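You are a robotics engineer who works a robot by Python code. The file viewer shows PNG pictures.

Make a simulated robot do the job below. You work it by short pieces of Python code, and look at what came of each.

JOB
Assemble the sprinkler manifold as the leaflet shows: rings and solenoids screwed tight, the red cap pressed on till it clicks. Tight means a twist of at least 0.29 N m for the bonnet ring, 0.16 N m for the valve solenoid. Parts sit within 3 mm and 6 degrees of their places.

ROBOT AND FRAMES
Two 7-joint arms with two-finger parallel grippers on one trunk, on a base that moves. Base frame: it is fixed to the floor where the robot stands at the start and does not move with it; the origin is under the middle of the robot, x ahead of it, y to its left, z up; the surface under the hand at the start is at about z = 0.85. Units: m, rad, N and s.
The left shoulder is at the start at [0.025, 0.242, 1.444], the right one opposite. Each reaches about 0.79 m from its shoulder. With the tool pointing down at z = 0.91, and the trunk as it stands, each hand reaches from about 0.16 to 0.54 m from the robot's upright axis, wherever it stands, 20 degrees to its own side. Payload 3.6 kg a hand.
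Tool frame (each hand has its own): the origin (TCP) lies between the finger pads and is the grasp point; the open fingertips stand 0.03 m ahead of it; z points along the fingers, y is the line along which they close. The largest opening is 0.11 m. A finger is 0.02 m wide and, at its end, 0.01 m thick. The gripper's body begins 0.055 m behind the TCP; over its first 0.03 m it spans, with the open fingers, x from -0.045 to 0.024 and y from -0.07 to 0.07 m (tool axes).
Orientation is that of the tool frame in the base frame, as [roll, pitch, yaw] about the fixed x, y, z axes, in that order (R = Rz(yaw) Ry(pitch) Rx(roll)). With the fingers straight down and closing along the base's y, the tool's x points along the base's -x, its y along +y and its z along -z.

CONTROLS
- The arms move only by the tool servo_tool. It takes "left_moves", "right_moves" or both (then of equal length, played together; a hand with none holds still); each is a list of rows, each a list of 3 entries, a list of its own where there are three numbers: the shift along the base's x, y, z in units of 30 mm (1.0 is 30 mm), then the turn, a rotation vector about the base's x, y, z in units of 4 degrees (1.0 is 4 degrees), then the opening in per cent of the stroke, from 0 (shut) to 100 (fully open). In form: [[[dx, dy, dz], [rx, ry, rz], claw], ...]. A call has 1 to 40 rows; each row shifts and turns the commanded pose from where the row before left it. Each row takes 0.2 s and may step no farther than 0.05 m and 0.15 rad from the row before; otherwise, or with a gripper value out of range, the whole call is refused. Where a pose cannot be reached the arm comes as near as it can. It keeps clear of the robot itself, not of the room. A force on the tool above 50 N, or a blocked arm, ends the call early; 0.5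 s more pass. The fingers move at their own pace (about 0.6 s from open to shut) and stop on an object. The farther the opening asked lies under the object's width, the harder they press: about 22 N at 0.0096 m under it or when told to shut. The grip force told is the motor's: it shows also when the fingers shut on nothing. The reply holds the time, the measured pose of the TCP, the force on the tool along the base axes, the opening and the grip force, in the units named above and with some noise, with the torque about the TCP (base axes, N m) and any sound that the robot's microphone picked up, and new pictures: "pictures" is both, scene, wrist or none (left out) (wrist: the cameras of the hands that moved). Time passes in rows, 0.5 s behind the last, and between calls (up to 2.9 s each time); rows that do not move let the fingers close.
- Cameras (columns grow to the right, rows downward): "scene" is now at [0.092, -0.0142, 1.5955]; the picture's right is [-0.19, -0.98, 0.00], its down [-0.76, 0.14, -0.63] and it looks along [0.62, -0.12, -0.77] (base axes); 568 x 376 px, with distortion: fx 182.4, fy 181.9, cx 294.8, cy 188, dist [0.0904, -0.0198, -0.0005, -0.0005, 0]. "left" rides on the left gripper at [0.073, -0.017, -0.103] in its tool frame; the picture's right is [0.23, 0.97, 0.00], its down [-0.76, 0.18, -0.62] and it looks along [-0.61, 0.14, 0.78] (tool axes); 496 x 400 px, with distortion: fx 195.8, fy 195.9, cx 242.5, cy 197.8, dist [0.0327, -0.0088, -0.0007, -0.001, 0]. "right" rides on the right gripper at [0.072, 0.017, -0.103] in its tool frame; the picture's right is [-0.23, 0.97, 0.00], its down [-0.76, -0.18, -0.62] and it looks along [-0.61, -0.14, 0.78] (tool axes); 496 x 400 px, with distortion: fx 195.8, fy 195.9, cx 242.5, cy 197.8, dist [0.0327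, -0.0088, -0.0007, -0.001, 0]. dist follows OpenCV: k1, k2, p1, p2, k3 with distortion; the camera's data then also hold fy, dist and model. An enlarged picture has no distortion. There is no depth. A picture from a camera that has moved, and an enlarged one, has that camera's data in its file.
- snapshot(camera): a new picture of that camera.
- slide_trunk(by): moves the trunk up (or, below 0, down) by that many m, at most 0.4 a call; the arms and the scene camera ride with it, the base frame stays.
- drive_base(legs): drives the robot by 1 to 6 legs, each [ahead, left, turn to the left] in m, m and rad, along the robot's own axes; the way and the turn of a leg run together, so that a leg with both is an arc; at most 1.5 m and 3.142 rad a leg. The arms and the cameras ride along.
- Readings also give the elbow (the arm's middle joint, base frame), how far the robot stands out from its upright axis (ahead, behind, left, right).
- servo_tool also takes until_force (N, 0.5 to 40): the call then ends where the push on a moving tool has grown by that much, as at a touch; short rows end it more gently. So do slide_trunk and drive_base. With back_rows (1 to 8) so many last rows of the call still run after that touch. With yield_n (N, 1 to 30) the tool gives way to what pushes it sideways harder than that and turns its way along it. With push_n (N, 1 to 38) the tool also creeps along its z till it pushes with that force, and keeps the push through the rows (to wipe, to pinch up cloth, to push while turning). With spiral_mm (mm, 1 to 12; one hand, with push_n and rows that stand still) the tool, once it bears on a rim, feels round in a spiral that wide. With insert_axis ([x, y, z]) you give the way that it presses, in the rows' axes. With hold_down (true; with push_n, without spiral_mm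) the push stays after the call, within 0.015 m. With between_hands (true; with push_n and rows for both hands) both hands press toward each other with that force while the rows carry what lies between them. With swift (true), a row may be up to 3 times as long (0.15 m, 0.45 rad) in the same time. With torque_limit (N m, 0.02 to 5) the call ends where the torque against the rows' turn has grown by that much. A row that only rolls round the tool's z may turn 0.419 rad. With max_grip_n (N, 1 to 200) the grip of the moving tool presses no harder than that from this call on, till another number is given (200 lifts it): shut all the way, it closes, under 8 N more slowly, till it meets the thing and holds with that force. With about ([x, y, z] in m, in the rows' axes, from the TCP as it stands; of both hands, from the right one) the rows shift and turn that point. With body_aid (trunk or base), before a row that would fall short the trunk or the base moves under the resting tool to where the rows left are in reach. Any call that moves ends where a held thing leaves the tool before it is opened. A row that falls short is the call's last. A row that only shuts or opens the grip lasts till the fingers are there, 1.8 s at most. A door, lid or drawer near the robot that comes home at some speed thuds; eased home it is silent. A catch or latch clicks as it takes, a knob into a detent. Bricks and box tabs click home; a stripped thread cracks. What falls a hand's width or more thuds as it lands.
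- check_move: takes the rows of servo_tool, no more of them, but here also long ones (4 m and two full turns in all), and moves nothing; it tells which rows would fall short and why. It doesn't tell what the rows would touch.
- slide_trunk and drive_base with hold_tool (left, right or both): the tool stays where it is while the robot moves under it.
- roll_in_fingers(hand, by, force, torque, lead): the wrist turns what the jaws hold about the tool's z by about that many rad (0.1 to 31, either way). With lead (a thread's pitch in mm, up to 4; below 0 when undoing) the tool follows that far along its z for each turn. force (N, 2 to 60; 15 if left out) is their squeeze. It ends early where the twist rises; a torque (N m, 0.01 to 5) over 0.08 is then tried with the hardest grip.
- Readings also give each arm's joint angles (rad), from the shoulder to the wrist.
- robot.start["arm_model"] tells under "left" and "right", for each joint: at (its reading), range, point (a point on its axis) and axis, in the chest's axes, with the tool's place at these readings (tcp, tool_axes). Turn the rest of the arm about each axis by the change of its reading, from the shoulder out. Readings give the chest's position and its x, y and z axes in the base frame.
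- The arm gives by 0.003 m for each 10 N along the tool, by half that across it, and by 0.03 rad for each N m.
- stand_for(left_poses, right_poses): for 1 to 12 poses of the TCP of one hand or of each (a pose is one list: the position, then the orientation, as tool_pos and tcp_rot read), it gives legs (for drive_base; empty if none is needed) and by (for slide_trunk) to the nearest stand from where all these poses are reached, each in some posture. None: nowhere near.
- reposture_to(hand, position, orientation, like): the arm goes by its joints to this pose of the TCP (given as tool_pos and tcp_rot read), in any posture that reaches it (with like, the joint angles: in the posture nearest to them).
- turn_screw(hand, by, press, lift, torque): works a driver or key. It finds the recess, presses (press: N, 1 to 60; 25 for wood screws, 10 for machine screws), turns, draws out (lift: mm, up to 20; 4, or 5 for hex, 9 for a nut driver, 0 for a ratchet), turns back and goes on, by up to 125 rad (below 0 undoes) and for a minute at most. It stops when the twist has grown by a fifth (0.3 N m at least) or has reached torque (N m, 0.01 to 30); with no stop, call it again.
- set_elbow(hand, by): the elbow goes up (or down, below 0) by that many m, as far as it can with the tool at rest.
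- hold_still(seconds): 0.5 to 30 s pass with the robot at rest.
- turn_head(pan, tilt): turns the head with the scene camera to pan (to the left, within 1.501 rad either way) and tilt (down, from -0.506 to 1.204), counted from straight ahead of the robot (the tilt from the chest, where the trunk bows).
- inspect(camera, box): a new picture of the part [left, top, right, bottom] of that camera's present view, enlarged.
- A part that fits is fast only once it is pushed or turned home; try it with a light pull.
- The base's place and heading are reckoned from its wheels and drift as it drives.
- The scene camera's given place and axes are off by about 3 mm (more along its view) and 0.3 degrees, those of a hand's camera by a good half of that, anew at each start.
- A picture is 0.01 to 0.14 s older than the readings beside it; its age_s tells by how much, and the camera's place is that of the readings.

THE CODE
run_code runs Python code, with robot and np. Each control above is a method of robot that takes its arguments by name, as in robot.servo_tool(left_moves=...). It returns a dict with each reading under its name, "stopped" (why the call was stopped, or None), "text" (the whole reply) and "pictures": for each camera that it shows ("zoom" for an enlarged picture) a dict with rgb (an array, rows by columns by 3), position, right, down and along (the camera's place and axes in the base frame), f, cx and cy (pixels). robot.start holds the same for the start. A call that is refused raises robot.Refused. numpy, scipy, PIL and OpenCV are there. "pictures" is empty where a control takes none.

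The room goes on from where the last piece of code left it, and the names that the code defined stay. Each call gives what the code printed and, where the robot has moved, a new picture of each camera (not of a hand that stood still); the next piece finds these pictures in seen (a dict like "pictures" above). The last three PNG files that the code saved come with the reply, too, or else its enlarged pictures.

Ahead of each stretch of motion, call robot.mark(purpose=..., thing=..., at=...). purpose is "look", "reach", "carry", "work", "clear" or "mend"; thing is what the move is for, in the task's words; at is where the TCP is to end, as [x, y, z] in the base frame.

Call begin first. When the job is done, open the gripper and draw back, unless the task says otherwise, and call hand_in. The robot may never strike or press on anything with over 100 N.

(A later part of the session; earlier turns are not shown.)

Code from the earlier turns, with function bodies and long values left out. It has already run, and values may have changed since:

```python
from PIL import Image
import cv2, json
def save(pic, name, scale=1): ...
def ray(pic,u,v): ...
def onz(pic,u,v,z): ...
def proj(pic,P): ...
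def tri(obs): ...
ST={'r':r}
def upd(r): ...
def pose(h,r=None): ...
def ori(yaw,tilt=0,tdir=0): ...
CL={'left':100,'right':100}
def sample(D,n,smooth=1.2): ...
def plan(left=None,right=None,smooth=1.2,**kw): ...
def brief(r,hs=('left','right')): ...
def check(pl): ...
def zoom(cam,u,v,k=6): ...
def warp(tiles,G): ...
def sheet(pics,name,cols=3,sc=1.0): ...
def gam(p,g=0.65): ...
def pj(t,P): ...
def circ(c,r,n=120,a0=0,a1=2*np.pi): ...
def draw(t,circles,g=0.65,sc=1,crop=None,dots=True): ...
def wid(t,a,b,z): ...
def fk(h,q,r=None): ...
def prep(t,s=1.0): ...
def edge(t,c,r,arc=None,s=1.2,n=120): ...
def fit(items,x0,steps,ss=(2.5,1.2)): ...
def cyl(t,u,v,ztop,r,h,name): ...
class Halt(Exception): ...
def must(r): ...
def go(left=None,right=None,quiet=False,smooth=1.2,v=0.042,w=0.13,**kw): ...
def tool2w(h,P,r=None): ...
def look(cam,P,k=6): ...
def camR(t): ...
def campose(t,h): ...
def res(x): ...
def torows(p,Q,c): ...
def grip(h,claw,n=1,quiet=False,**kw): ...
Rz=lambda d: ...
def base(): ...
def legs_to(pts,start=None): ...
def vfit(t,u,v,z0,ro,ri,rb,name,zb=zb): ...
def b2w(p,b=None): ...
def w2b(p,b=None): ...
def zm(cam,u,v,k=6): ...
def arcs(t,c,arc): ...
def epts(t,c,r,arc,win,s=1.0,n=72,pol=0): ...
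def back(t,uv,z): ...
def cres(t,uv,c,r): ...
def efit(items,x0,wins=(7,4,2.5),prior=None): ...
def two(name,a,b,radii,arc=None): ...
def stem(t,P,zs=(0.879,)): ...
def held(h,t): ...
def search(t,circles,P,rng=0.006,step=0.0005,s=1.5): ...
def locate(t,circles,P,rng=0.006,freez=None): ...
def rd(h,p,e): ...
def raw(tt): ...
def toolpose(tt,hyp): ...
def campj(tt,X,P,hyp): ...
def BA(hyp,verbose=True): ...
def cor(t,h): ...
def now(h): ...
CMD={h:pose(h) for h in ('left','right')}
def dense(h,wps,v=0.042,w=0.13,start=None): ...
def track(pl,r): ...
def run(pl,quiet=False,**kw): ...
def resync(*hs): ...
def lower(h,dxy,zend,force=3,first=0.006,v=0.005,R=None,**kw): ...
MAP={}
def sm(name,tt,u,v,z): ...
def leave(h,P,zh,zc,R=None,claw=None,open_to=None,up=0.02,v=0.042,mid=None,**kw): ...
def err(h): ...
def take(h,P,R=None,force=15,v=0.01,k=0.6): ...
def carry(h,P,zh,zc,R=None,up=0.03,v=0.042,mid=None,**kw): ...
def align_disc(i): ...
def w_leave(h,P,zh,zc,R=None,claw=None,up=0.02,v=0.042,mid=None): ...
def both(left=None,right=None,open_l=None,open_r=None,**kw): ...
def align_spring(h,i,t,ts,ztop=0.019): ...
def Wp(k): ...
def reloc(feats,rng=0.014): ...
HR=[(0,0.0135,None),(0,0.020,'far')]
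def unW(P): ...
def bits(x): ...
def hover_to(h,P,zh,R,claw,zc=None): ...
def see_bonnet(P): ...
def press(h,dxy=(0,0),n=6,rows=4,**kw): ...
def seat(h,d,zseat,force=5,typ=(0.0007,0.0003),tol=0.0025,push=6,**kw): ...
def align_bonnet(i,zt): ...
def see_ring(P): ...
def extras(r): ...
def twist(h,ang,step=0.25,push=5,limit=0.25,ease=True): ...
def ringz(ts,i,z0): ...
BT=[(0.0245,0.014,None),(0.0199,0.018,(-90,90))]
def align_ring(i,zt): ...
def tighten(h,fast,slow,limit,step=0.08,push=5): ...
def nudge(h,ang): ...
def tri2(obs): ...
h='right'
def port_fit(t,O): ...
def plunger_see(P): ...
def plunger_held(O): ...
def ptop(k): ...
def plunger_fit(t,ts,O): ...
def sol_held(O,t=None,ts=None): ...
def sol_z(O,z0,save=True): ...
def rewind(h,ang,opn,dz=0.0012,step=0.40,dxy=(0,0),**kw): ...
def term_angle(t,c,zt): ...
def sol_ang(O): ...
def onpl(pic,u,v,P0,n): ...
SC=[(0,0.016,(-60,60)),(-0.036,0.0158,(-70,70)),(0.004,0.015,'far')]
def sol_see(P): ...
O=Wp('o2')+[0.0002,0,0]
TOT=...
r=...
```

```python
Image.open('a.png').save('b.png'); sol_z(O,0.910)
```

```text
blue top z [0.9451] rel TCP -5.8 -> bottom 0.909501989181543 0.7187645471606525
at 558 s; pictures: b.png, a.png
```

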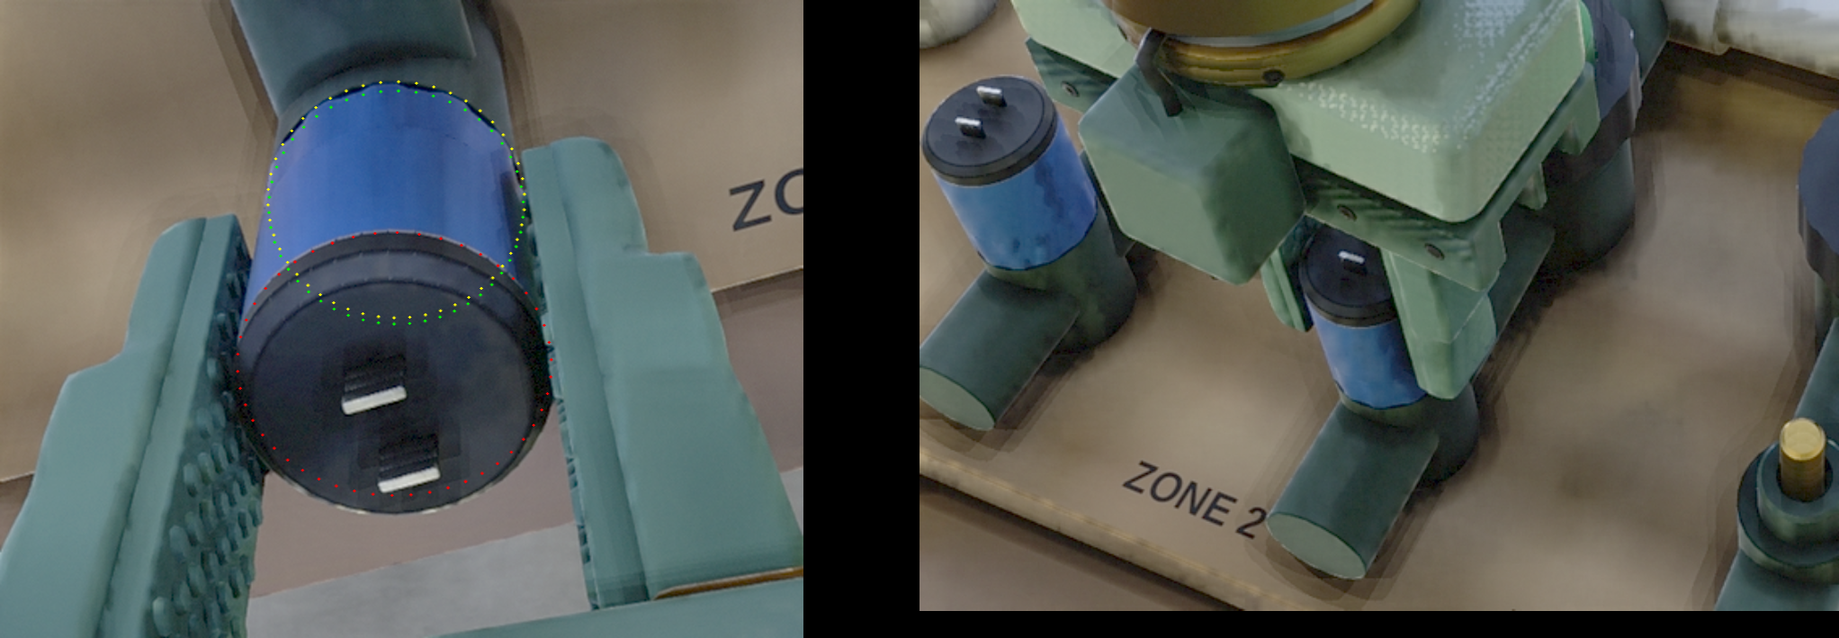

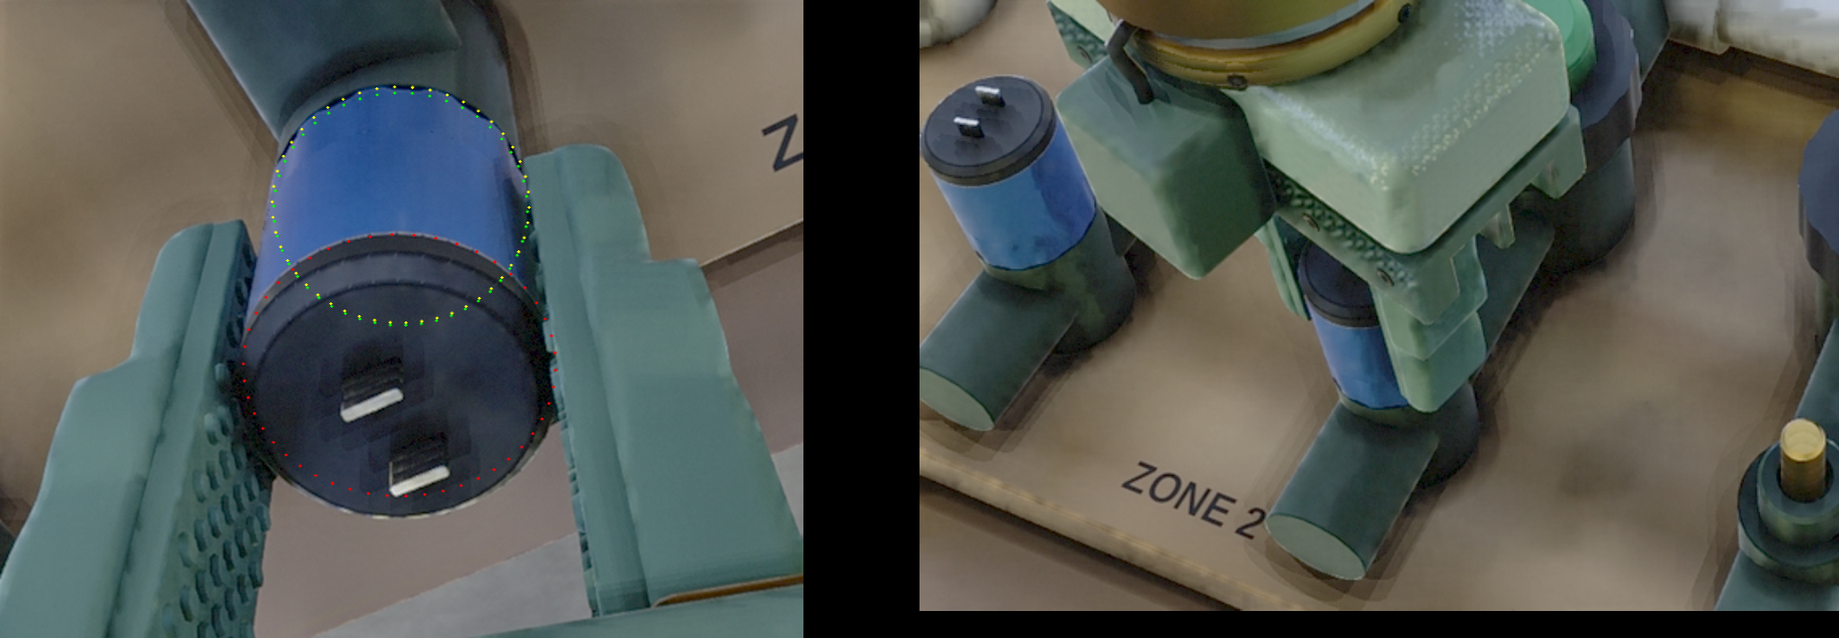

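```python
r=grip(h,0,n=1,max_grip_n=200)
r=nudge(h,0.035)
for i in range(3):
    m=r['right_moment'][2]
    if m>=0.23: break
    r=nudge(h,0.035)
```

```text
right [ 0.9963 -0.3868  0.9509] yaw 167.7 z [ 0.005 -0.001 -1.   ] F [-2.1, 0.1, -0.3] M [-0.02, 0.02, 0.19] w 0.0305 gf 21.8 
   q [1.709, 0.387, -1.569, 1.904, -2.22, 1.906, 1.997] elb [0.805, -0.1666, 1.143]
t 559.0 base [1.2987, -0.0879, -2.267] chest [1.264, -0.1351, 1.1559] out [0.489, 0.272, 0.611, 0.386] ["right joints allow a turn about the tool's z of: [1.396, -5.061]", 'stops so far: 1']
moved 0.027 F [-0.6, 1.6, 0.4] M [-0.02, 0.0, 0.24] w 0.0305 ["right joints allow a turn about the tool's z of: [1.396, -5.236]"]
at 560 s; pictures: scene
```

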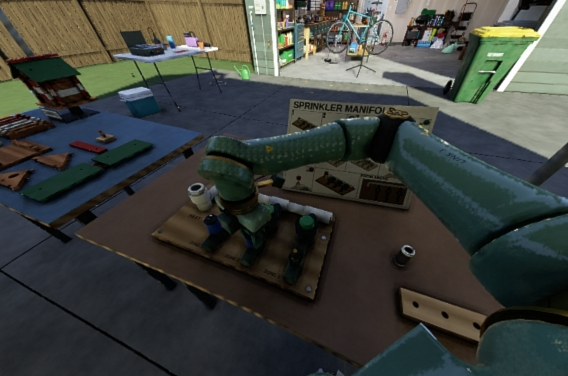

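```python
resync('right'); p,R0=CMD[h]; P=Wp('so2'); print(P); Rs=ori(300)
robot.mark(purpose='reach',thing='valve solenoid',at=[P[0],P[1],0.889])
CL[h]=45
wps=[([p[0],p[1],p[2]+0.03],R0,45,0.018),([p[0]-0.008,p[1]+0.014,1.012],R0,50,0.03),([0.87,-0.2,1.015],ori(210),56,0.042),([0.75,0.02,1.0],ori(260),56,0.042),([P[0]+0.012,P[1]-0.02,0.978],ori(295),56,0.04),([P[0],P[1],0.953],Rs,56,0.025),([P[0],P[1],0.94],Rs,56,0.01)]
pl=plan(right=wps,w=0.14); pl['right_moves'].insert(0,[[0,0,0],[0,0,0],45]); print(len(pl['right_moves']))
tx=robot.check_move(**pl)['text']; print(tx); assert 'short' not in tx
must(run(pl))
t,c=sol_see(P)
O=Wp('o3'); ims=[draw(t,[(c+[0,0,q[0]],q[1]) for q in SC],0.55)]
for k in ('o1','o2'):
    Q=Wp(k); tt=look('scene',Q+[0,0,0.01]); ims.append(draw(tt,[(Q+[0,0,0.0245],0.016),(Q+[0,0,-0.0126],0.016)],0.55,sc=2,crop=(Q+[0,0,0.01],200)))
sheet(ims,'a.png',cols=3,sc=1.2)
```

```text
[0.6244 0.1716 0.888 ]
24
every row is in reach
right [0.6228 0.1713 0.9394] yaw -60.8 z [ 0.    -0.002 -1.   ] F [-0.5, 0.3, -0.6] M [0.01, 0.01, 0.01] w 0.062 gf 0.2 
   q [1.731, 1.977, -1.63, 1.534, -2.122, 1.805, -2.208] elb [0.8946, 0.2681, 1.1483]
t 565.1 base [1.2987, -0.0879, -2.267] chest [1.2631, -0.1381, 1.1549] out [0.453, 0.272, 0.611, 0.746] ["right joints allow a turn about the tool's z of: [5.585, -0.873]", 'stops so far: 1']
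   err [-1.2 -0.2 -0.5]
[0.6244 0.1716 0.888 ] [0.6231 0.1703 0.8843] 0.36 [72, 72, 72] tcp [0.6228 0.1713 0.9394]
at 565 s; pictures: scene, right, a.png
```

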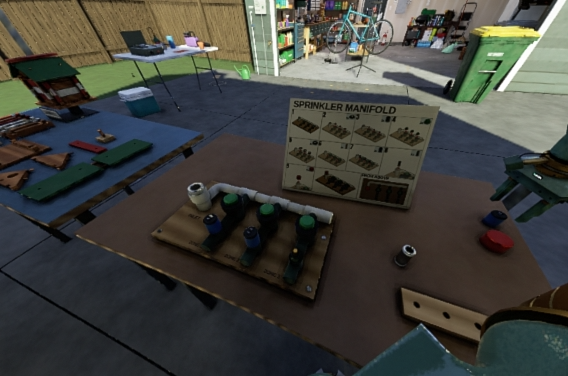

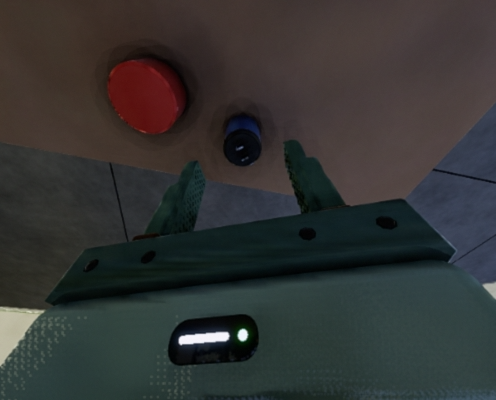

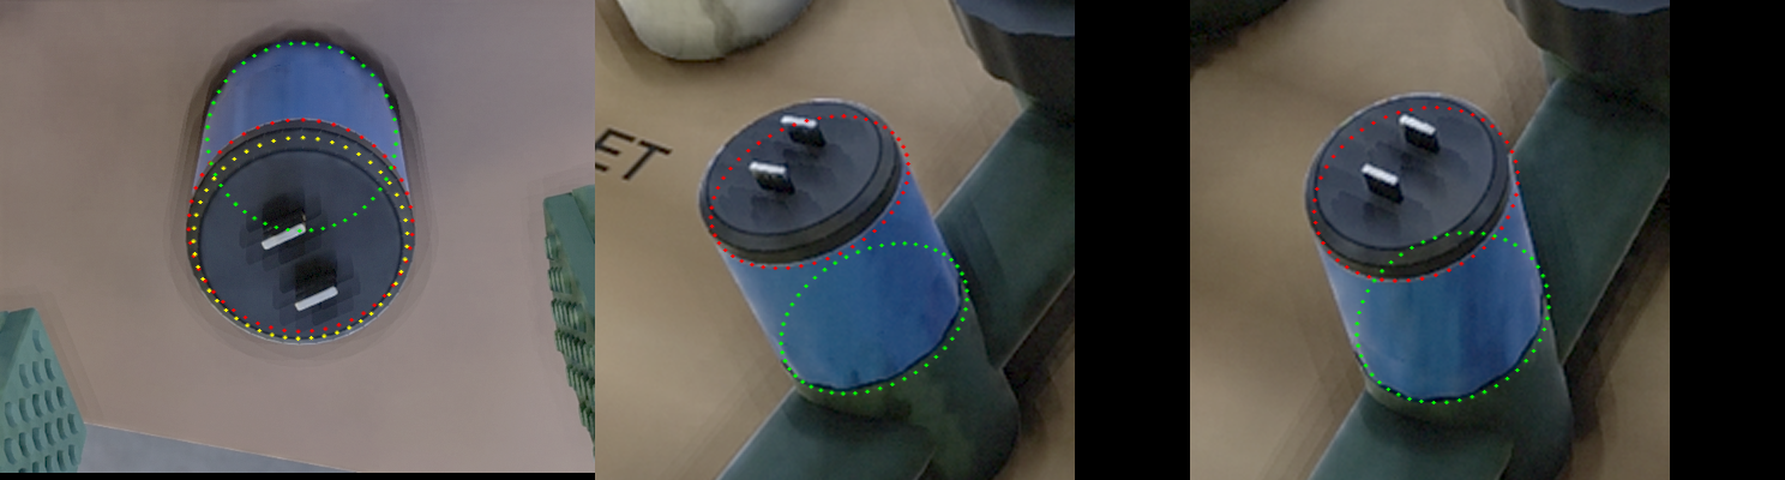

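```python
Q=Wp('red'); tr=look('right',Q-[0,0,0.01],k=4); cr,m,n=locate(tr,[(0,0.024,'far'),(-0.0313,0.0245,'near')],Q,0.005); print('red',Q,cr,m); MAP['red']=unW(cr)
S=np.array([0.6232,0.1704,0.8885])
take(h,S,Rs,force=200,k=0.4)
assert 0.027<ST['r']['right_grip_width']<0.035
p,R=pose(h); SB=0.8485-p[2]; print('bottom below TCP',SB,'off',(S-p)*1000)
O=Wp('o3')+[0.0002,0,0]
robot.mark(purpose='carry',thing='valve solenoid',at=[O[0],O[1],0.956])
p0,R0=CMD[h]; Re=ori(45)
go(right=[([p0[0],p0[1],p0[2]+0.028],R0,None,0.02),([p0[0]+0.02,p0[1]-0.025,0.98],R0,None,0.035),([0.79,-0.06,1.01],ori(345),None,0.042),([0.90,-0.20,1.012],ori(20),None,0.042),([O[0]-0.016,O[1]+0.014,1.01],ori(42),None,0.042),([O[0],O[1],1.002],Re,None,0.018),([O[0],O[1],0.944-SB],Re,None,0.008)],w=0.14)
out=sol_held(O)
```

```text
red [0.7057 0.1592 0.8798] [0.7044 0.1587 0.8798] 0.25
right [0.6224 0.1692 0.8916] yaw -60.5 z [ 0.002 -0.001 -1.   ] F [0.0, 0.9, 1.3] M [0.0, -0.02, 0.0] w 0.0311 gf 22.1 
   q [1.817, 1.951, -1.836, 1.506, -2.072, 1.635, -2.138] elb [0.8861, 0.2626, 1.1376]
t 567.7 base [1.2987, -0.0879, -2.267] chest [1.2631, -0.1368, 1.1558] out [0.453, 0.272, 0.611, 0.746] ["right joints allow a turn about the tool's z of: [5.585, -0.873]", 'stops so far: 1']
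   err [-1.  -1.   2.2]
bottom below TCP -0.043099999999999916 off [ 0.8  1.2 -3.1]
right [ 0.9872 -0.2758  0.9867] yaw 44.6 z [-0.001 -0.    -1.   ] F [-0.2, 0.9, -0.4] M [-0.04, -0.01, 0.03] w 0.0311 gf 21.6 
   q [1.751, 0.668, -1.48, 2.335, -2.171, 2.007, -2.039] elb [0.7632, -0.0935, 1.1565]
t 572.3 base [1.2987, -0.0879, -2.267] chest [1.263, -0.1371, 1.1557] out [0.454, 0.272, 0.611, 0.475] ["right joints allow a turn about the tool's z of: [5.585, -1.047]", 'stops so far: 1']
   err [-0.2  0.5 -0.3]
port hand [ 0.9868 -0.2773  0.921 ] 0.51 [72] map [ 0.9874 -0.2765  0.921 ]
port scene [ 0.9872 -0.2771  0.921 ] 0.22 [65]
held top hand [ 0.9863 -0.2763  0.9796] 0.24600433521328002 [72, 41] [-0.9 -0.5 -7.1]
held bottom hand [ 0.9866 -0.2758] 0.7463693732507507 [71] [-0.6 -0. ]
held scene [ 0.9869 -0.2747] 0.5952629892210881 [47, 33] [-0.3  1.1]
d hand top [ 0.5 -1. ] hand bottom [ 0.2 -1.5] scene [ 0.2 -2.4] map-tcp [ 0.2 -0.7]
at 572 s; pictures: scene, right, a.png
```

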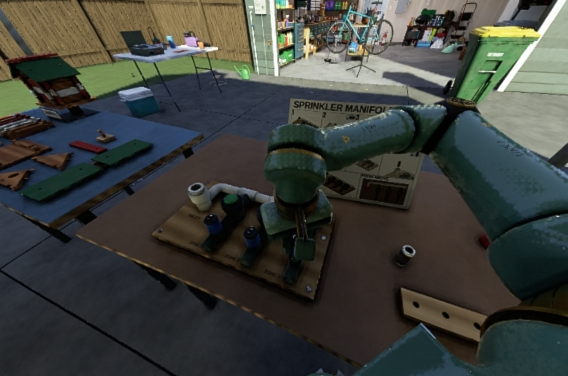

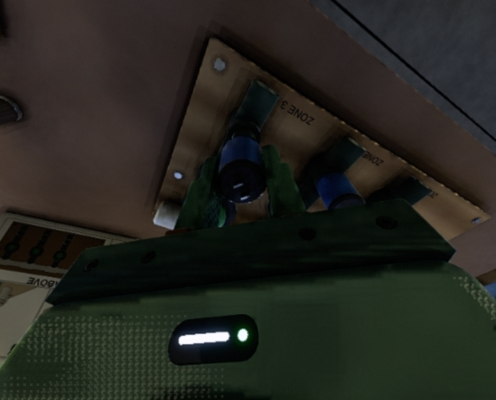

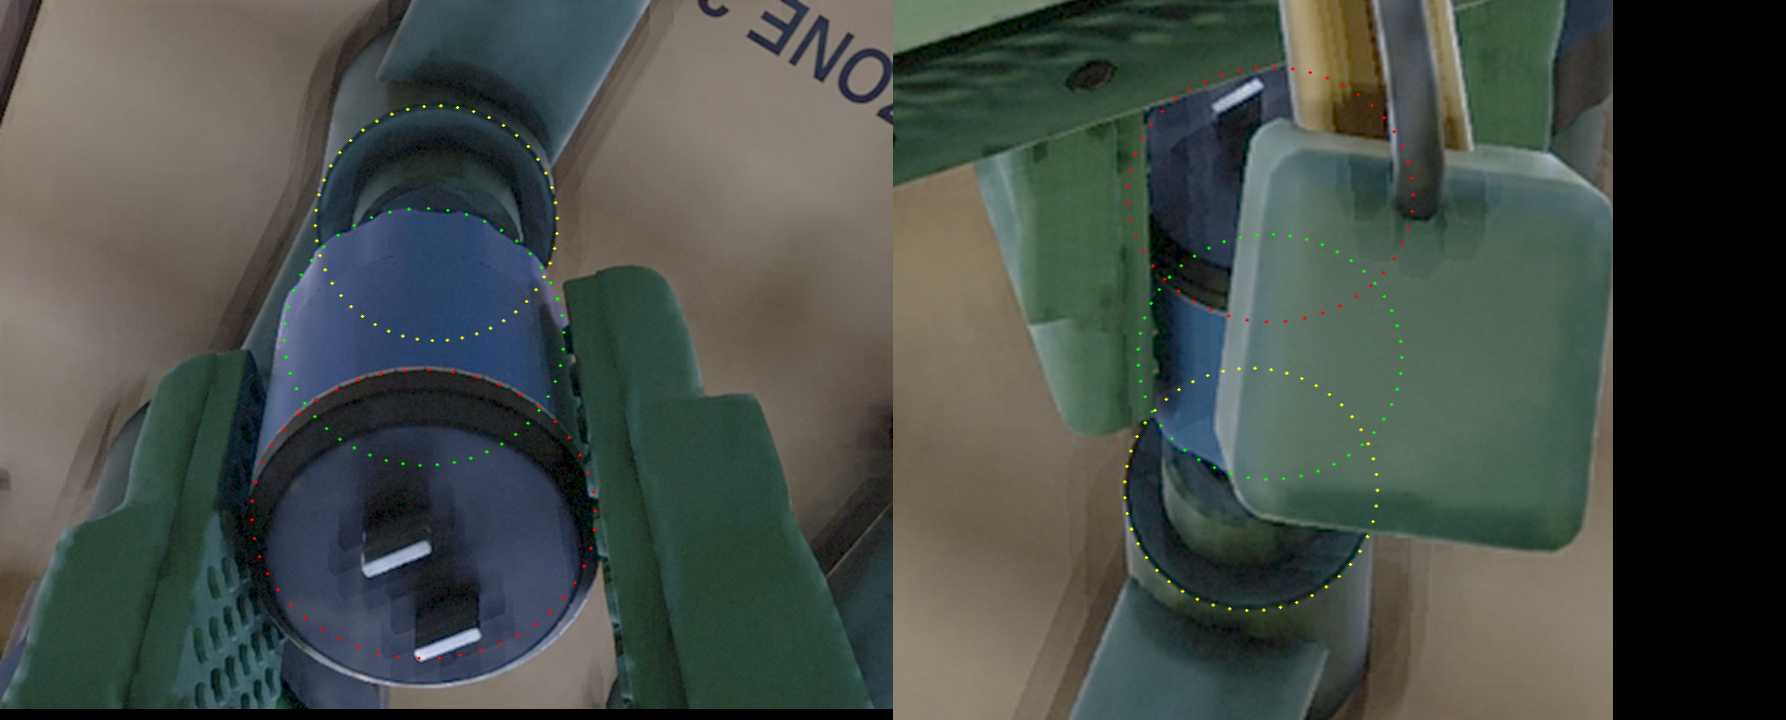

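```python
d=np.array([0.0004,-0.001]); goal=pose(h)[0][:2]+d
r=lower(h,d+0.5*err(h)[:2],0.906-SB,force=6,first=0.004,v=0.005)
p=pose(h)[0]; print('left over',np.round((goal-p[:2])*1000,1),'bottom z',p[2]+SB)
if p[2]+SB<0.9175:
    robot.mark(purpose='work',thing='valve solenoid',at=[O[0],O[1],0.952])
    r=twist(h,4.9,step=0.28,push=5,limit=0.12); TOT=4.9
    sol_z(O,0.914)
```

```text
touch [ 0.9869 -0.2763  0.9573] moved [ -0.3  -0.5 -29.4] err [-0.8  0.7 -0. ] F [0.3, 1.7, -0.7] M [0.01, -0.05, -0.03] w 0.0311
left over [ 0.7 -0.5] bottom z 0.9142000000000001
turned 4.9 yaw 123.6 [ 0.9875 -0.2781  0.9557] dz -1.6 z [-0.     0.001 -1.   ] F [1.2, -0.6, 3.1] M [0.08, 0.02, 0.02] w 0.0311 j7 2.36 t 578.8 ["right joints allow a turn about the tool's z of: [0.524, -6.109]"]
blue top z [0.9508] rel TCP -4.9 -> bottom 0.9151880924438375 0.25341434610543023
at 579 s; pictures: scene, right, a.png
```

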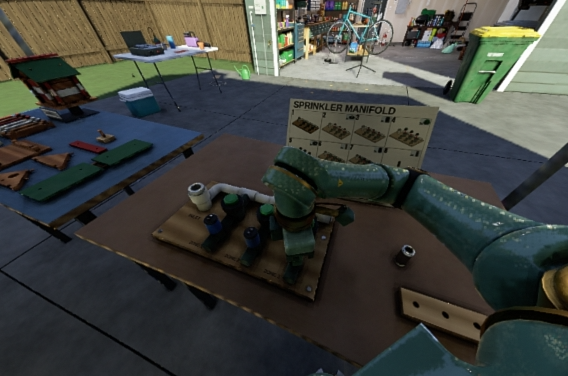

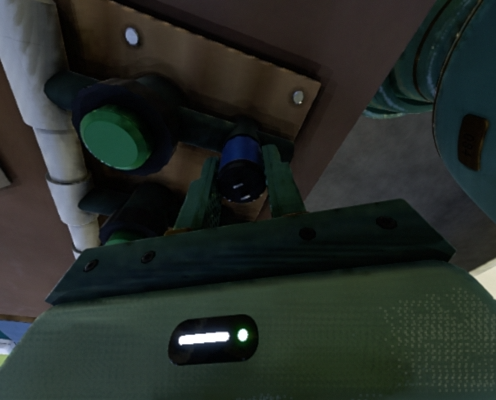

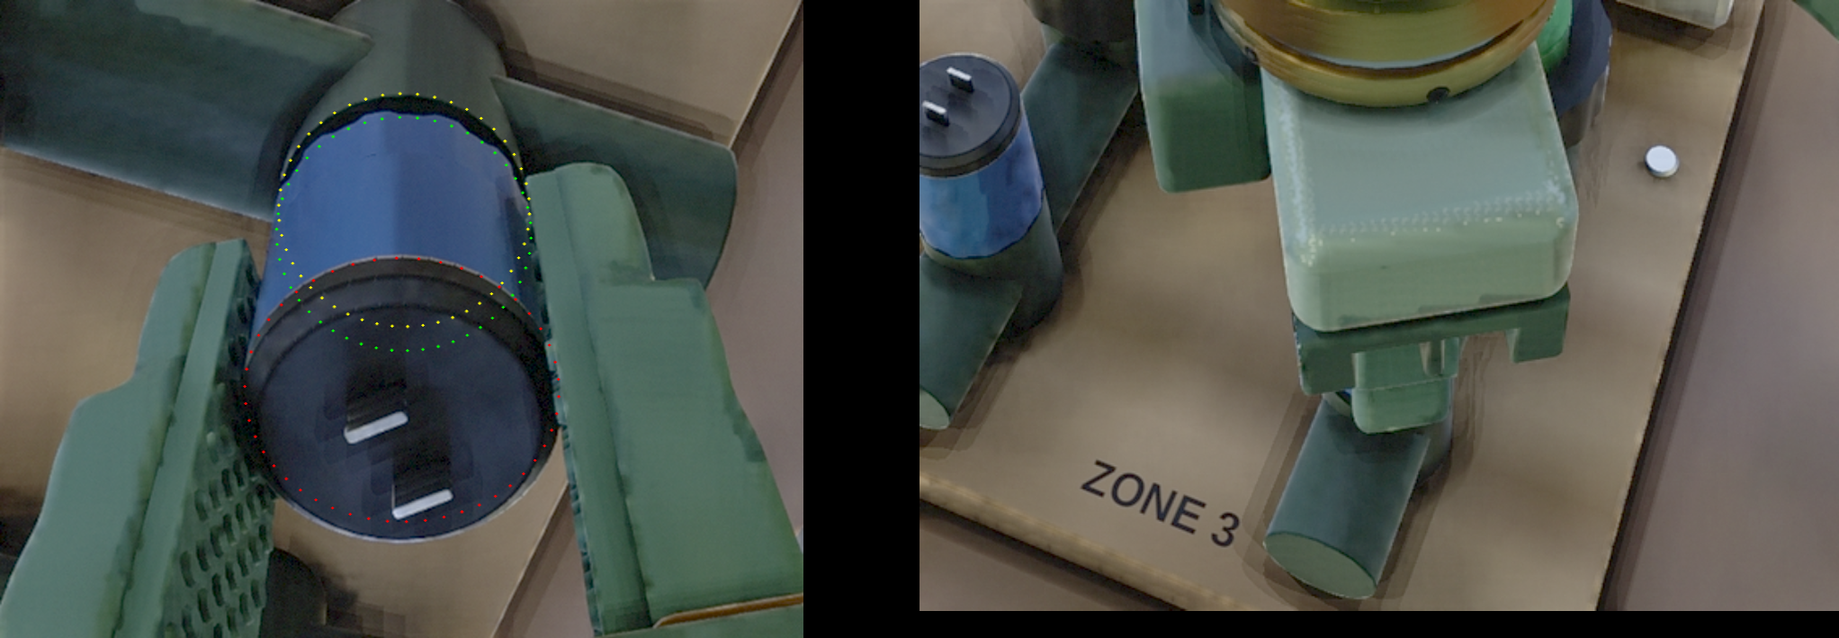

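```python
def recentre():
    F=np.array(ST['r']['right_force'][:2]); return tuple(np.clip(F*0.00018,-0.0015,0.0015)) if np.linalg.norm(F)>3 else (0,0)
for i in range(2):
    rewind(h,5.2,38,dz=0.001,dxy=recentre())
    r=twist(h,5.2,step=0.28,push=4,limit=0.1)
    if r['stopped']: break
    TOT+=5.2
print(TOT); sol_z(O,0.911)
```

```text
regrip [ 0.9872 -0.2775  0.9548] F [-1.9, 1.0, -0.4] M [-0.04, 0.03, 0.04] w 0.0311 gf 22.2 j7 -2.142 elb [0.7742, -0.0952, 1.2191] t 582.8
turned 5.19 yaw 124.2 [ 0.9882 -0.2769  0.9531] dz -1.7 z [-0.002  0.004 -1.   ] F [-0.9, 2.0, 3.1] M [0.04, -0.02, -0.01] w 0.0311 j7 2.583 t 587.2 ["right joints allow a turn about the tool's z of: [0.524, -6.109]"]
 regrip [ 0.9866 -0.2757  0.9517] F [-4.6, 1.3, 1.5] M [0.08, 0.08, -0.02] w 0.0308 gf 22.1 j7 -2.128 elb [0.7774, -0.0976, 1.2229] t 591.2
turned 5.2 yaw 124.0 [ 0.9886 -0.2768  0.9521] dz 0.4 z [ 0.  0. -1.] F [-2.5, 0.9, 2.9] M [0.06, 0.01, 0.07] w 0.0308 j7 2.611 t 595.7 ["right joints allow a turn about the tool's z of: [0.524, -6.109]"]
15.3
blue top z [0.9483] rel TCP -3.8 -> bottom 0.9127018212169343 0.26448329943022353
at 596 s; pictures: scene, right, a.png
```

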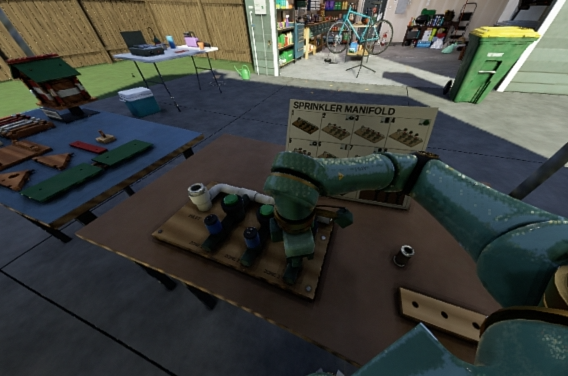

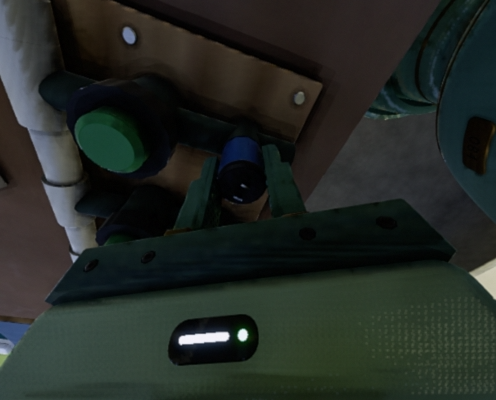

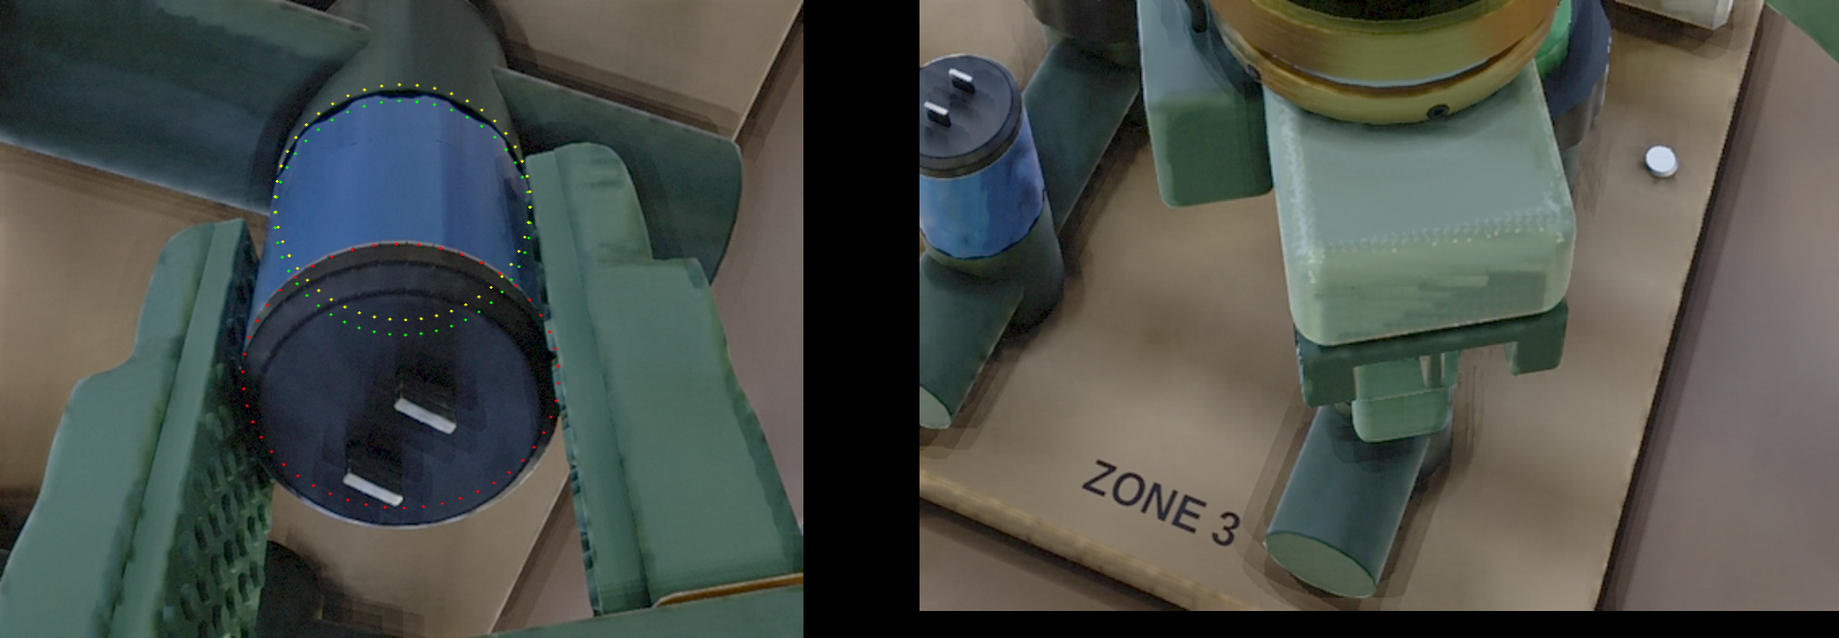

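```python
rewind(h,4.7,38,dz=0.001,dxy=recentre())
r=tighten(h,2.6,2.0,0.17,step=0.08,push=4)
print(r['stopped'])
if r['stopped'] and 'torque' in r['stopped']:
    r=nudge(h,0.035)
    for i in range(2):
        if r['right_moment'][2]>=0.22: break
        r=nudge(h,0.03)
sol_z(O,0.910)
```

```text
regrip [ 0.9875 -0.2768  0.9509] F [0.4, 2.3, 0.7] M [0.0, 0.02, 0.01] w 0.0308 gf 21.7 j7 -1.642 elb [0.7748, -0.097, 1.2144] t 599.8
turned 3.26 yaw -153.7 [ 0.9887 -0.2777  0.9525] F [0.4, 2.3, 1.0] M [-0.01, 0.0, -0.18] w 0.0308 j7 1.396 t 604.4 ["right joints allow a turn about the tool's z of: [1.92, -4.712]", 'stopped in row 19 (right hand): the torque grew by the amount asked; the commanded pose is now the measured one']
stopped in row 19 (right hand): the torque grew by the amount asked; the commanded pose is now the measured one
moved 0.024 F [0.9, 0.6, 1.4] M [-0.03, 0.0, 0.21] w 0.0308 ["right joints allow a turn about the tool's z of: [1.92, -4.712]"]
moved 0.031 F [1.6, 0.3, 1.5] M [-0.02, 0.02, 0.19] w 0.0308 ["right joints allow a turn about the tool's z of: [1.92, -4.712]"]
moved 0.03 F [0.4, 1.8, 0.4] M [-0.02, 0.06, 0.26] w 0.0308 ["right joints allow a turn about the tool's z of: [1.92, -4.712]"]
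blue top z [0.9483] rel TCP -4.2 -> bottom 0.9126814739515906 0.25531692188771954
at 606 s; pictures: scene, right, a.png
```

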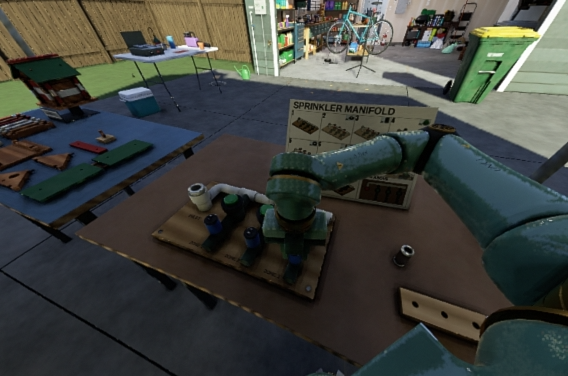

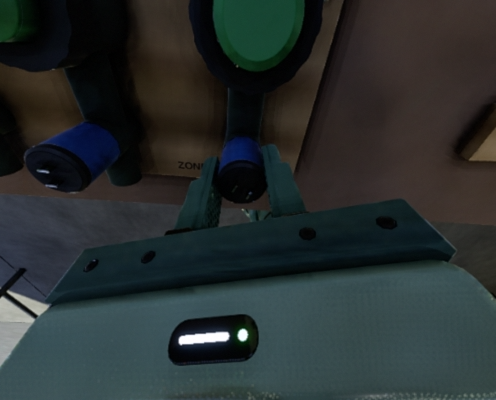

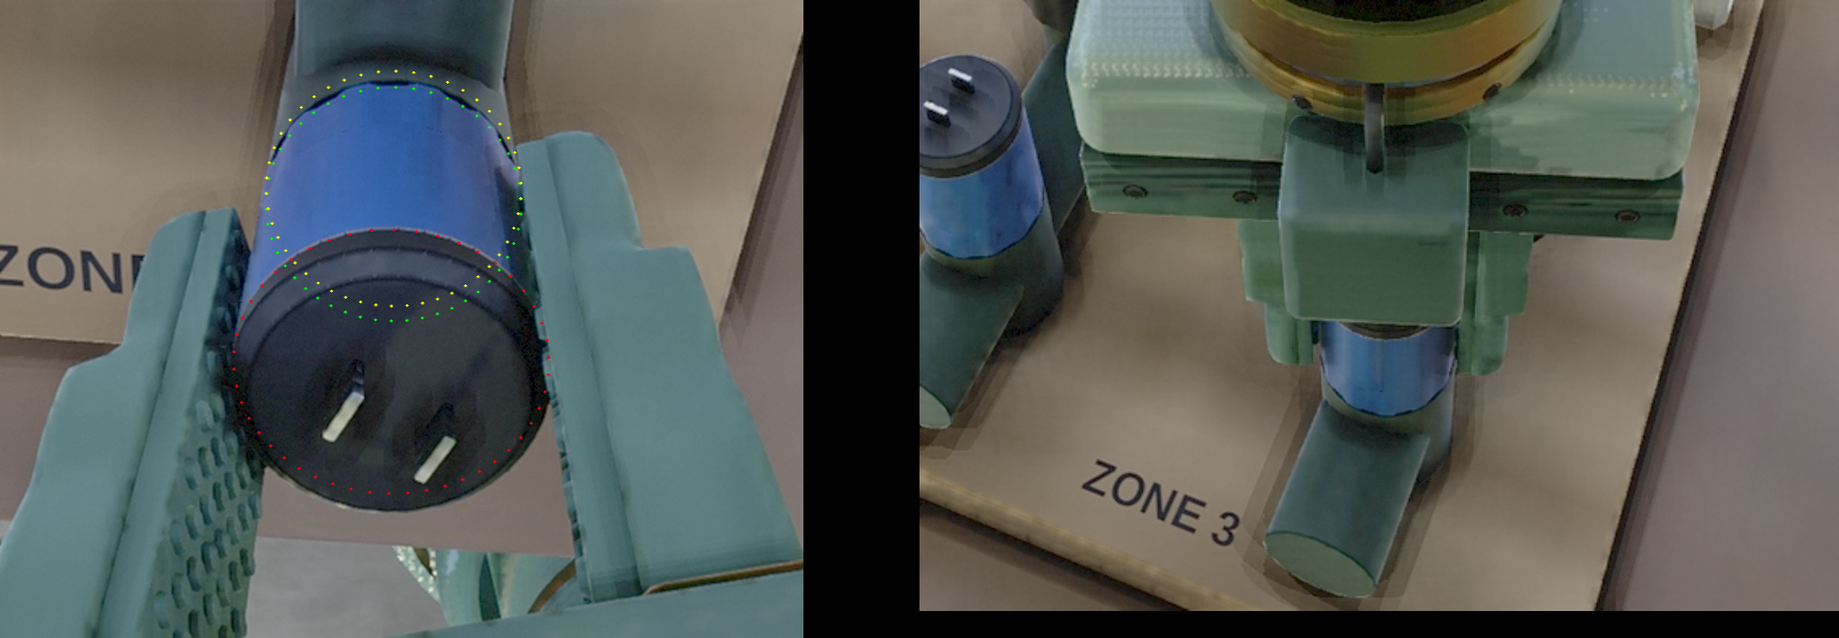

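```python
resync('right'); p,R0=CMD[h]; P=Wp('f'); print(P)
robot.mark(purpose='clear',thing='valve solenoid',at=[0.87,-0.18,1.02])
CL[h]=45
wps=[([p[0],p[1],p[2]+0.03],R0,45,0.018),([p[0]-0.012,p[1]+0.01,1.012],R0,50,0.03),([0.87,-0.18,1.02],ori(195),50,0.042)]
pl=plan(right=wps); pl['right_moves'].insert(0,[[0,0,0],[0,0,0],45])
tx=robot.check_move(**pl)['text']; print(tx); assert 'short' not in tx
must(run(pl))
robot.mark(purpose='reach',thing='filter',at=[P[0],P[1],0.927])
r=must(robot.drive_base(legs=legs_to([(1.323,-0.347,201)]))); resync(); brief(r)
reloc([('v1',BT),('v2',BT),('h',HR)])
```

```text
[ 0.8536 -0.047   0.908 ]
every row is in reach
right [ 0.8675 -0.1791  1.0192] yaw -165.4 z [-0.003  0.001 -1.   ] F [0.3, -1.1, 0.5] M [-0.02, 0.0, 0.01] w 0.0551 gf 0.1 
   q [1.737, 1.239, -1.337, 2.4, -2.15, 2.142, 1.056] elb [0.7616, 0.0845, 1.1632]
t 609.0 base [1.2987, -0.0879, -2.267] chest [1.264, -0.1369, 1.1585] out [0.454, 0.272, 0.611, 0.592] ["right joints allow a turn about the tool's z of: [2.443, -4.189]", 'stops so far: 1']
   err [-1.9  0.7 -0.6]
left [ 1.1087 -0.8795  1.0412] yaw 22.6 z [ 0.004  0.004 -1.   ] F [0.1, -1.0, -0.4] M [0.01, -0.02, 0.01] w 0.0222 gf 0.0 
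   q [1.946, 1.422, -1.534, 2.023, 2.491, -2.213, 1.41] elb [1.3883, -0.9184, 1.1722]
right [ 0.9029 -0.2248  1.0184] yaw 166.2 z [-0.002  0.003 -1.   ] F [1.1, -0.4, 0.7] M [0.05, -0.01, -0.02] w 0.0551 gf 0.1 
   q [1.735, 1.239, -1.337, 2.402, -2.15, 2.14, 1.058] elb [0.9386, 0.0611, 1.1597]
t 611.4 base [1.329, -0.3505, -2.759] chest [1.2712, -0.3763, 1.1583] out [0.454, 0.317, 0.612, 0.592] ['stops so far: 1']
v1 [ 0.9239 -0.5054  0.926 ] 0.48 [66, 69] [ 0.7 -4.5  0. ]
v2 [ 0.9164 -0.3958  0.926 ] 0.47 [63, 72] [ 0.3 -4.7  0. ]
h [ 0.9316 -0.62    0.949 ] 0.25 [72, 72] [ 1.1 -4.4  0. ]
TF 0.9528130249113291 [  5.4466 -11.7607] res [-0.  -0.  -0.   0.1  0.  -0.1]
at 611 s; pictures: scene, right, left, c.png
```

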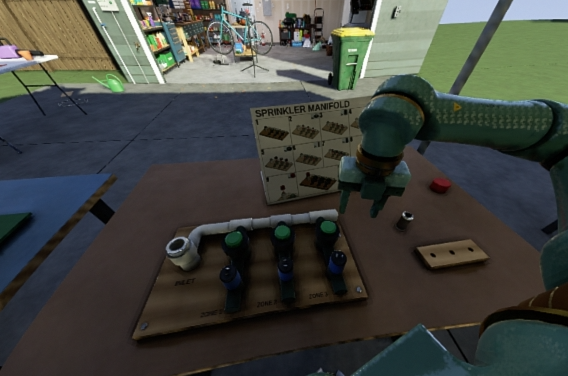

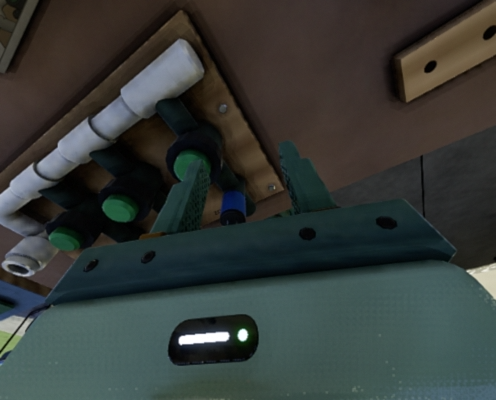

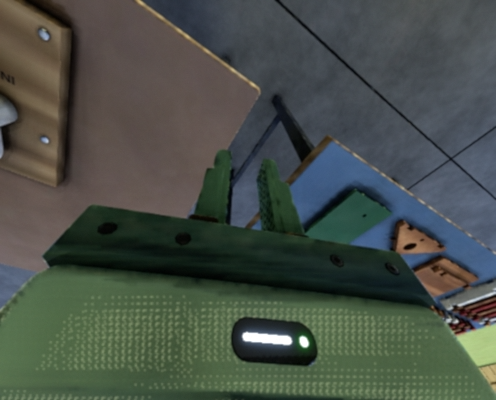

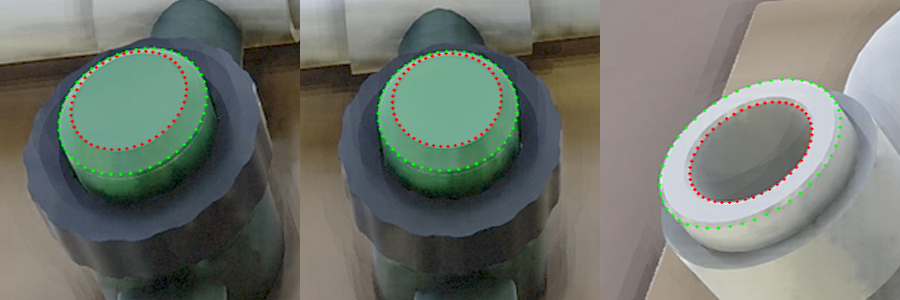

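```python
P=Wp('f'); tf=look('scene',P-[0,0,0.025]); 
c=search(tf,[(0,0.0125,'far'),(-0.0595,0.0125,'near')],P,0.006)
x,m,n=efit(lambda x:[(tf,x[:3],x[3],'far'),(tf,x[:3],x[4],None),(tf,[x[0],x[1],0.8485],x[3],'near')],[*c,0.0125,0.009],wins=(6,4,2)); print(P,x,m)
H=Wp('h'); th=look('scene',H-[0,0,0.015])
sheet([draw(tf,[(x[:3],x[3]),(x[:3],x[4]),([x[0],x[1],0.8485],x[3])],0.6,sc=1.5),cv2.resize(gam(th,0.7),None,fx=1.5,fy=1.5),cv2.resize(gam(zm('scene',290,178),0.7),None,fx=1.5,fy=1.5),cv2.resize(gam(zm('scene',340,150),0.7),None,fx=1.5,fy=1.5)],'a.png',cols=2)
Rf=ori(160); Q=Wp('red')
pl=plan(right=[([P[0],P[1],0.95],Rf,50),([P[0],P[1],0.927],Rf,50),([P[0],P[1],1.04],Rf,50),([H[0],H[1],1.05],Rf,50),([H[0],H[1],0.96],Rf,50),([H[0],H[1],1.03],Rf,50),([0.8,-0.05,1.02],Rf,50),([Q[0],Q[1],0.98],Rf,50),([Q[0],Q[1],0.885],Rf,50)],v=0.08)
print(len(pl['right_moves']),robot.check_move(right_moves=pl['right_moves'][:40])['text'])
```

```text
[ 0.8527 -0.0518  0.908 ] [ 0.857  -0.0507  0.9063  0.012   0.0088] 0.24862580850022714
26 every row is in reach
at 611 s; pictures: scene, a.png
```

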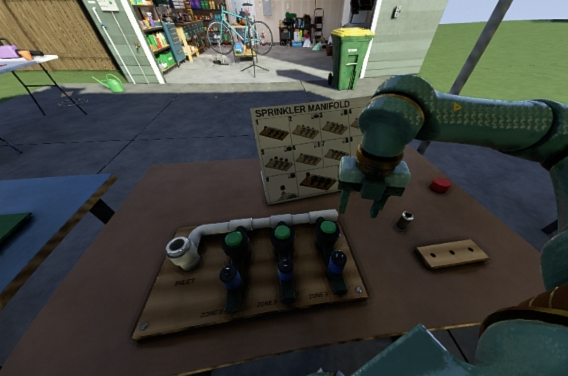

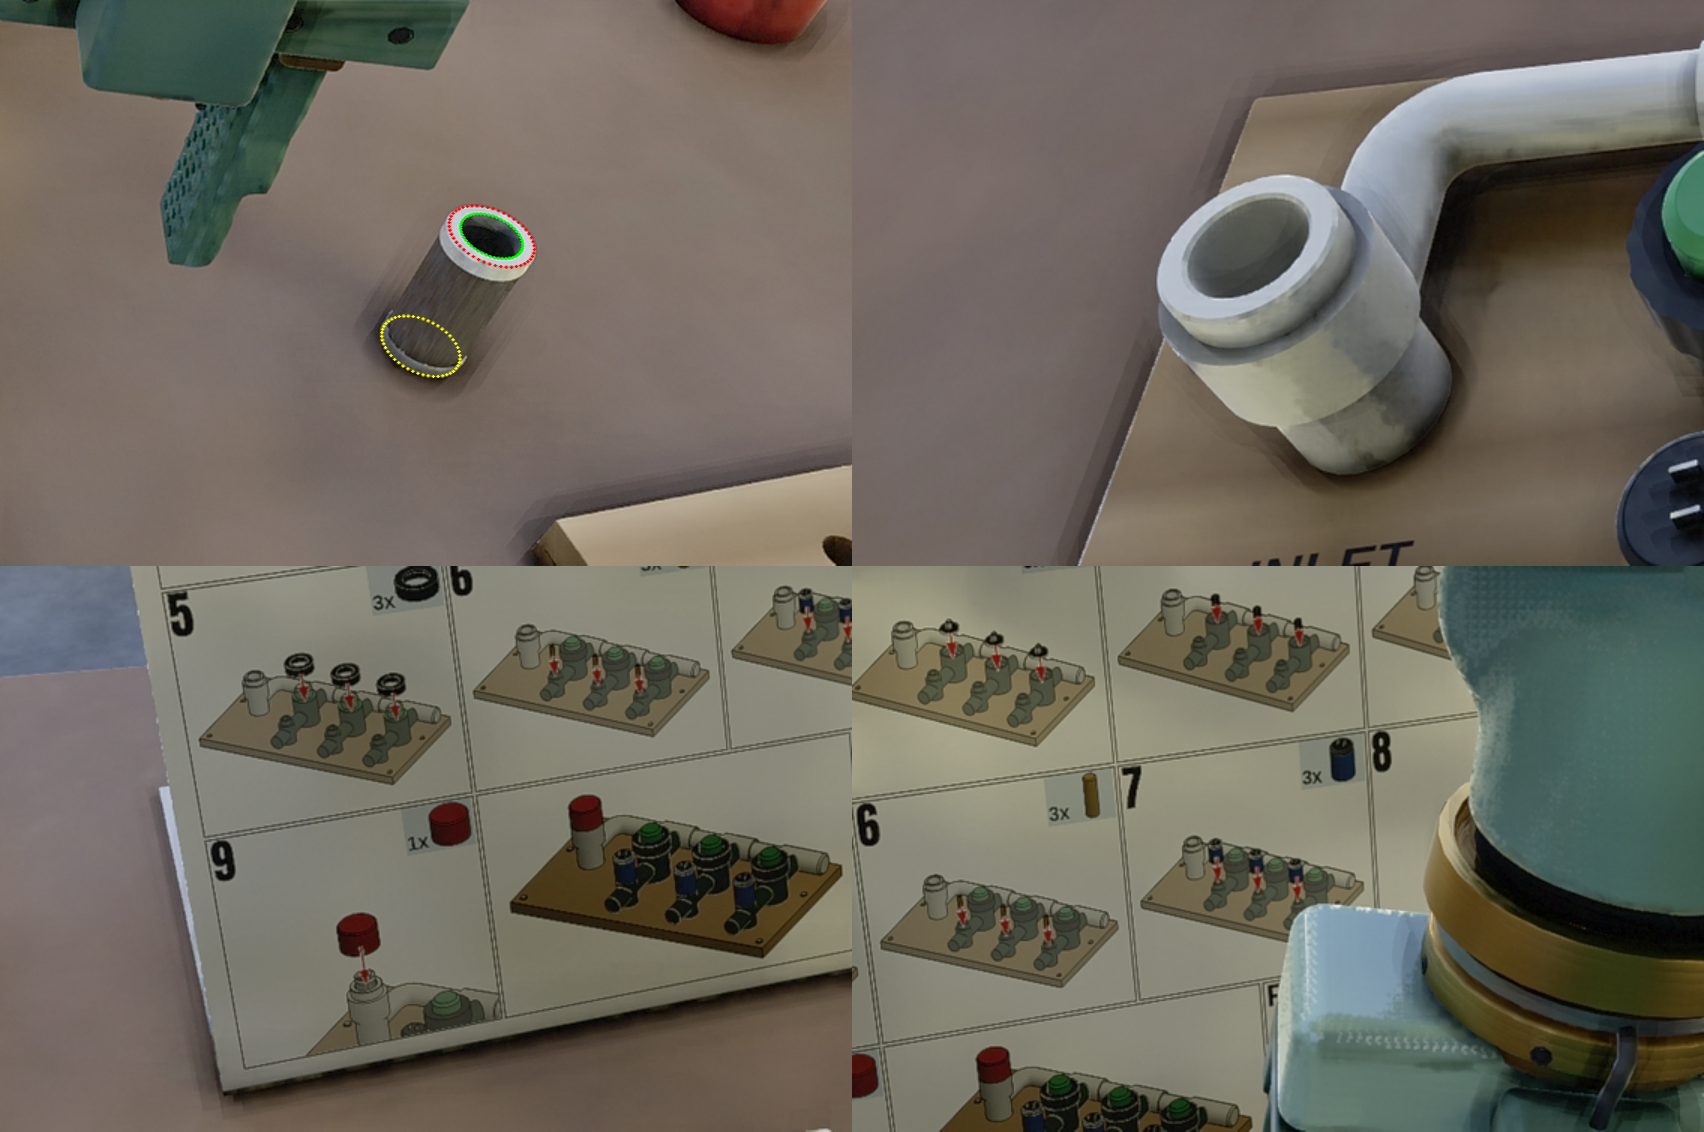

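```python
P=np.array([0.8565,-0.051,0.9068]); MAP['f']=unW(P)
hover_to(h,P,0.95,Rf,50)
t=look('right',P-[0,0,0.015],k=5)
c=search(t,[(0,0.012,None),(0,0.0088,None)],P,0.005)
x,m,n=efit(lambda x:[(t,x[:3],x[3],'far'),(t,x[:3],x[4],None),(t,[x[0],x[1],0.8485],x[3],'near'),(tf,x[:3],x[3],'far'),(tf,x[:3],x[4],None)],[*c,0.012,0.0088],wins=(6,4,2)); print(P,x,m,'tcp',pose(h)[0])
sheet([draw(t,[(x[:3],x[3]),(x[:3],x[4]),([x[0],x[1],0.8485],x[3])],0.6,sc=1.5)],'a.png',cols=1)
```

```text
right [ 0.8568 -0.0491  0.9495] yaw 159.9 z [-0.    -0.001 -1.   ] F [0.4, 0.7, 0.2] M [-0.02, -0.03, -0.01] w 0.0551 gf 0.1 
   q [1.574, 1.759, -1.475, 2.203, -2.152, 1.803, 0.614] elb [1.073, 0.1438, 1.1634]
t 613.5 base [1.3291, -0.3502, -2.759] chest [1.2711, -0.3754, 1.1589] out [0.454, 0.317, 0.611, 0.617] ["right joints allow a turn about the tool's z of: [2.443, -3.665]", 'stops so far: 1']
   err [ 0.2  1.4 -0.4]
[ 0.8565 -0.051   0.9068] [ 0.8562 -0.051   0.9058  0.0125  0.009 ] 0.5379278135050576 tcp [ 0.8568 -0.0491  0.9495]
at 614 s; pictures: scene, right, a.png
```

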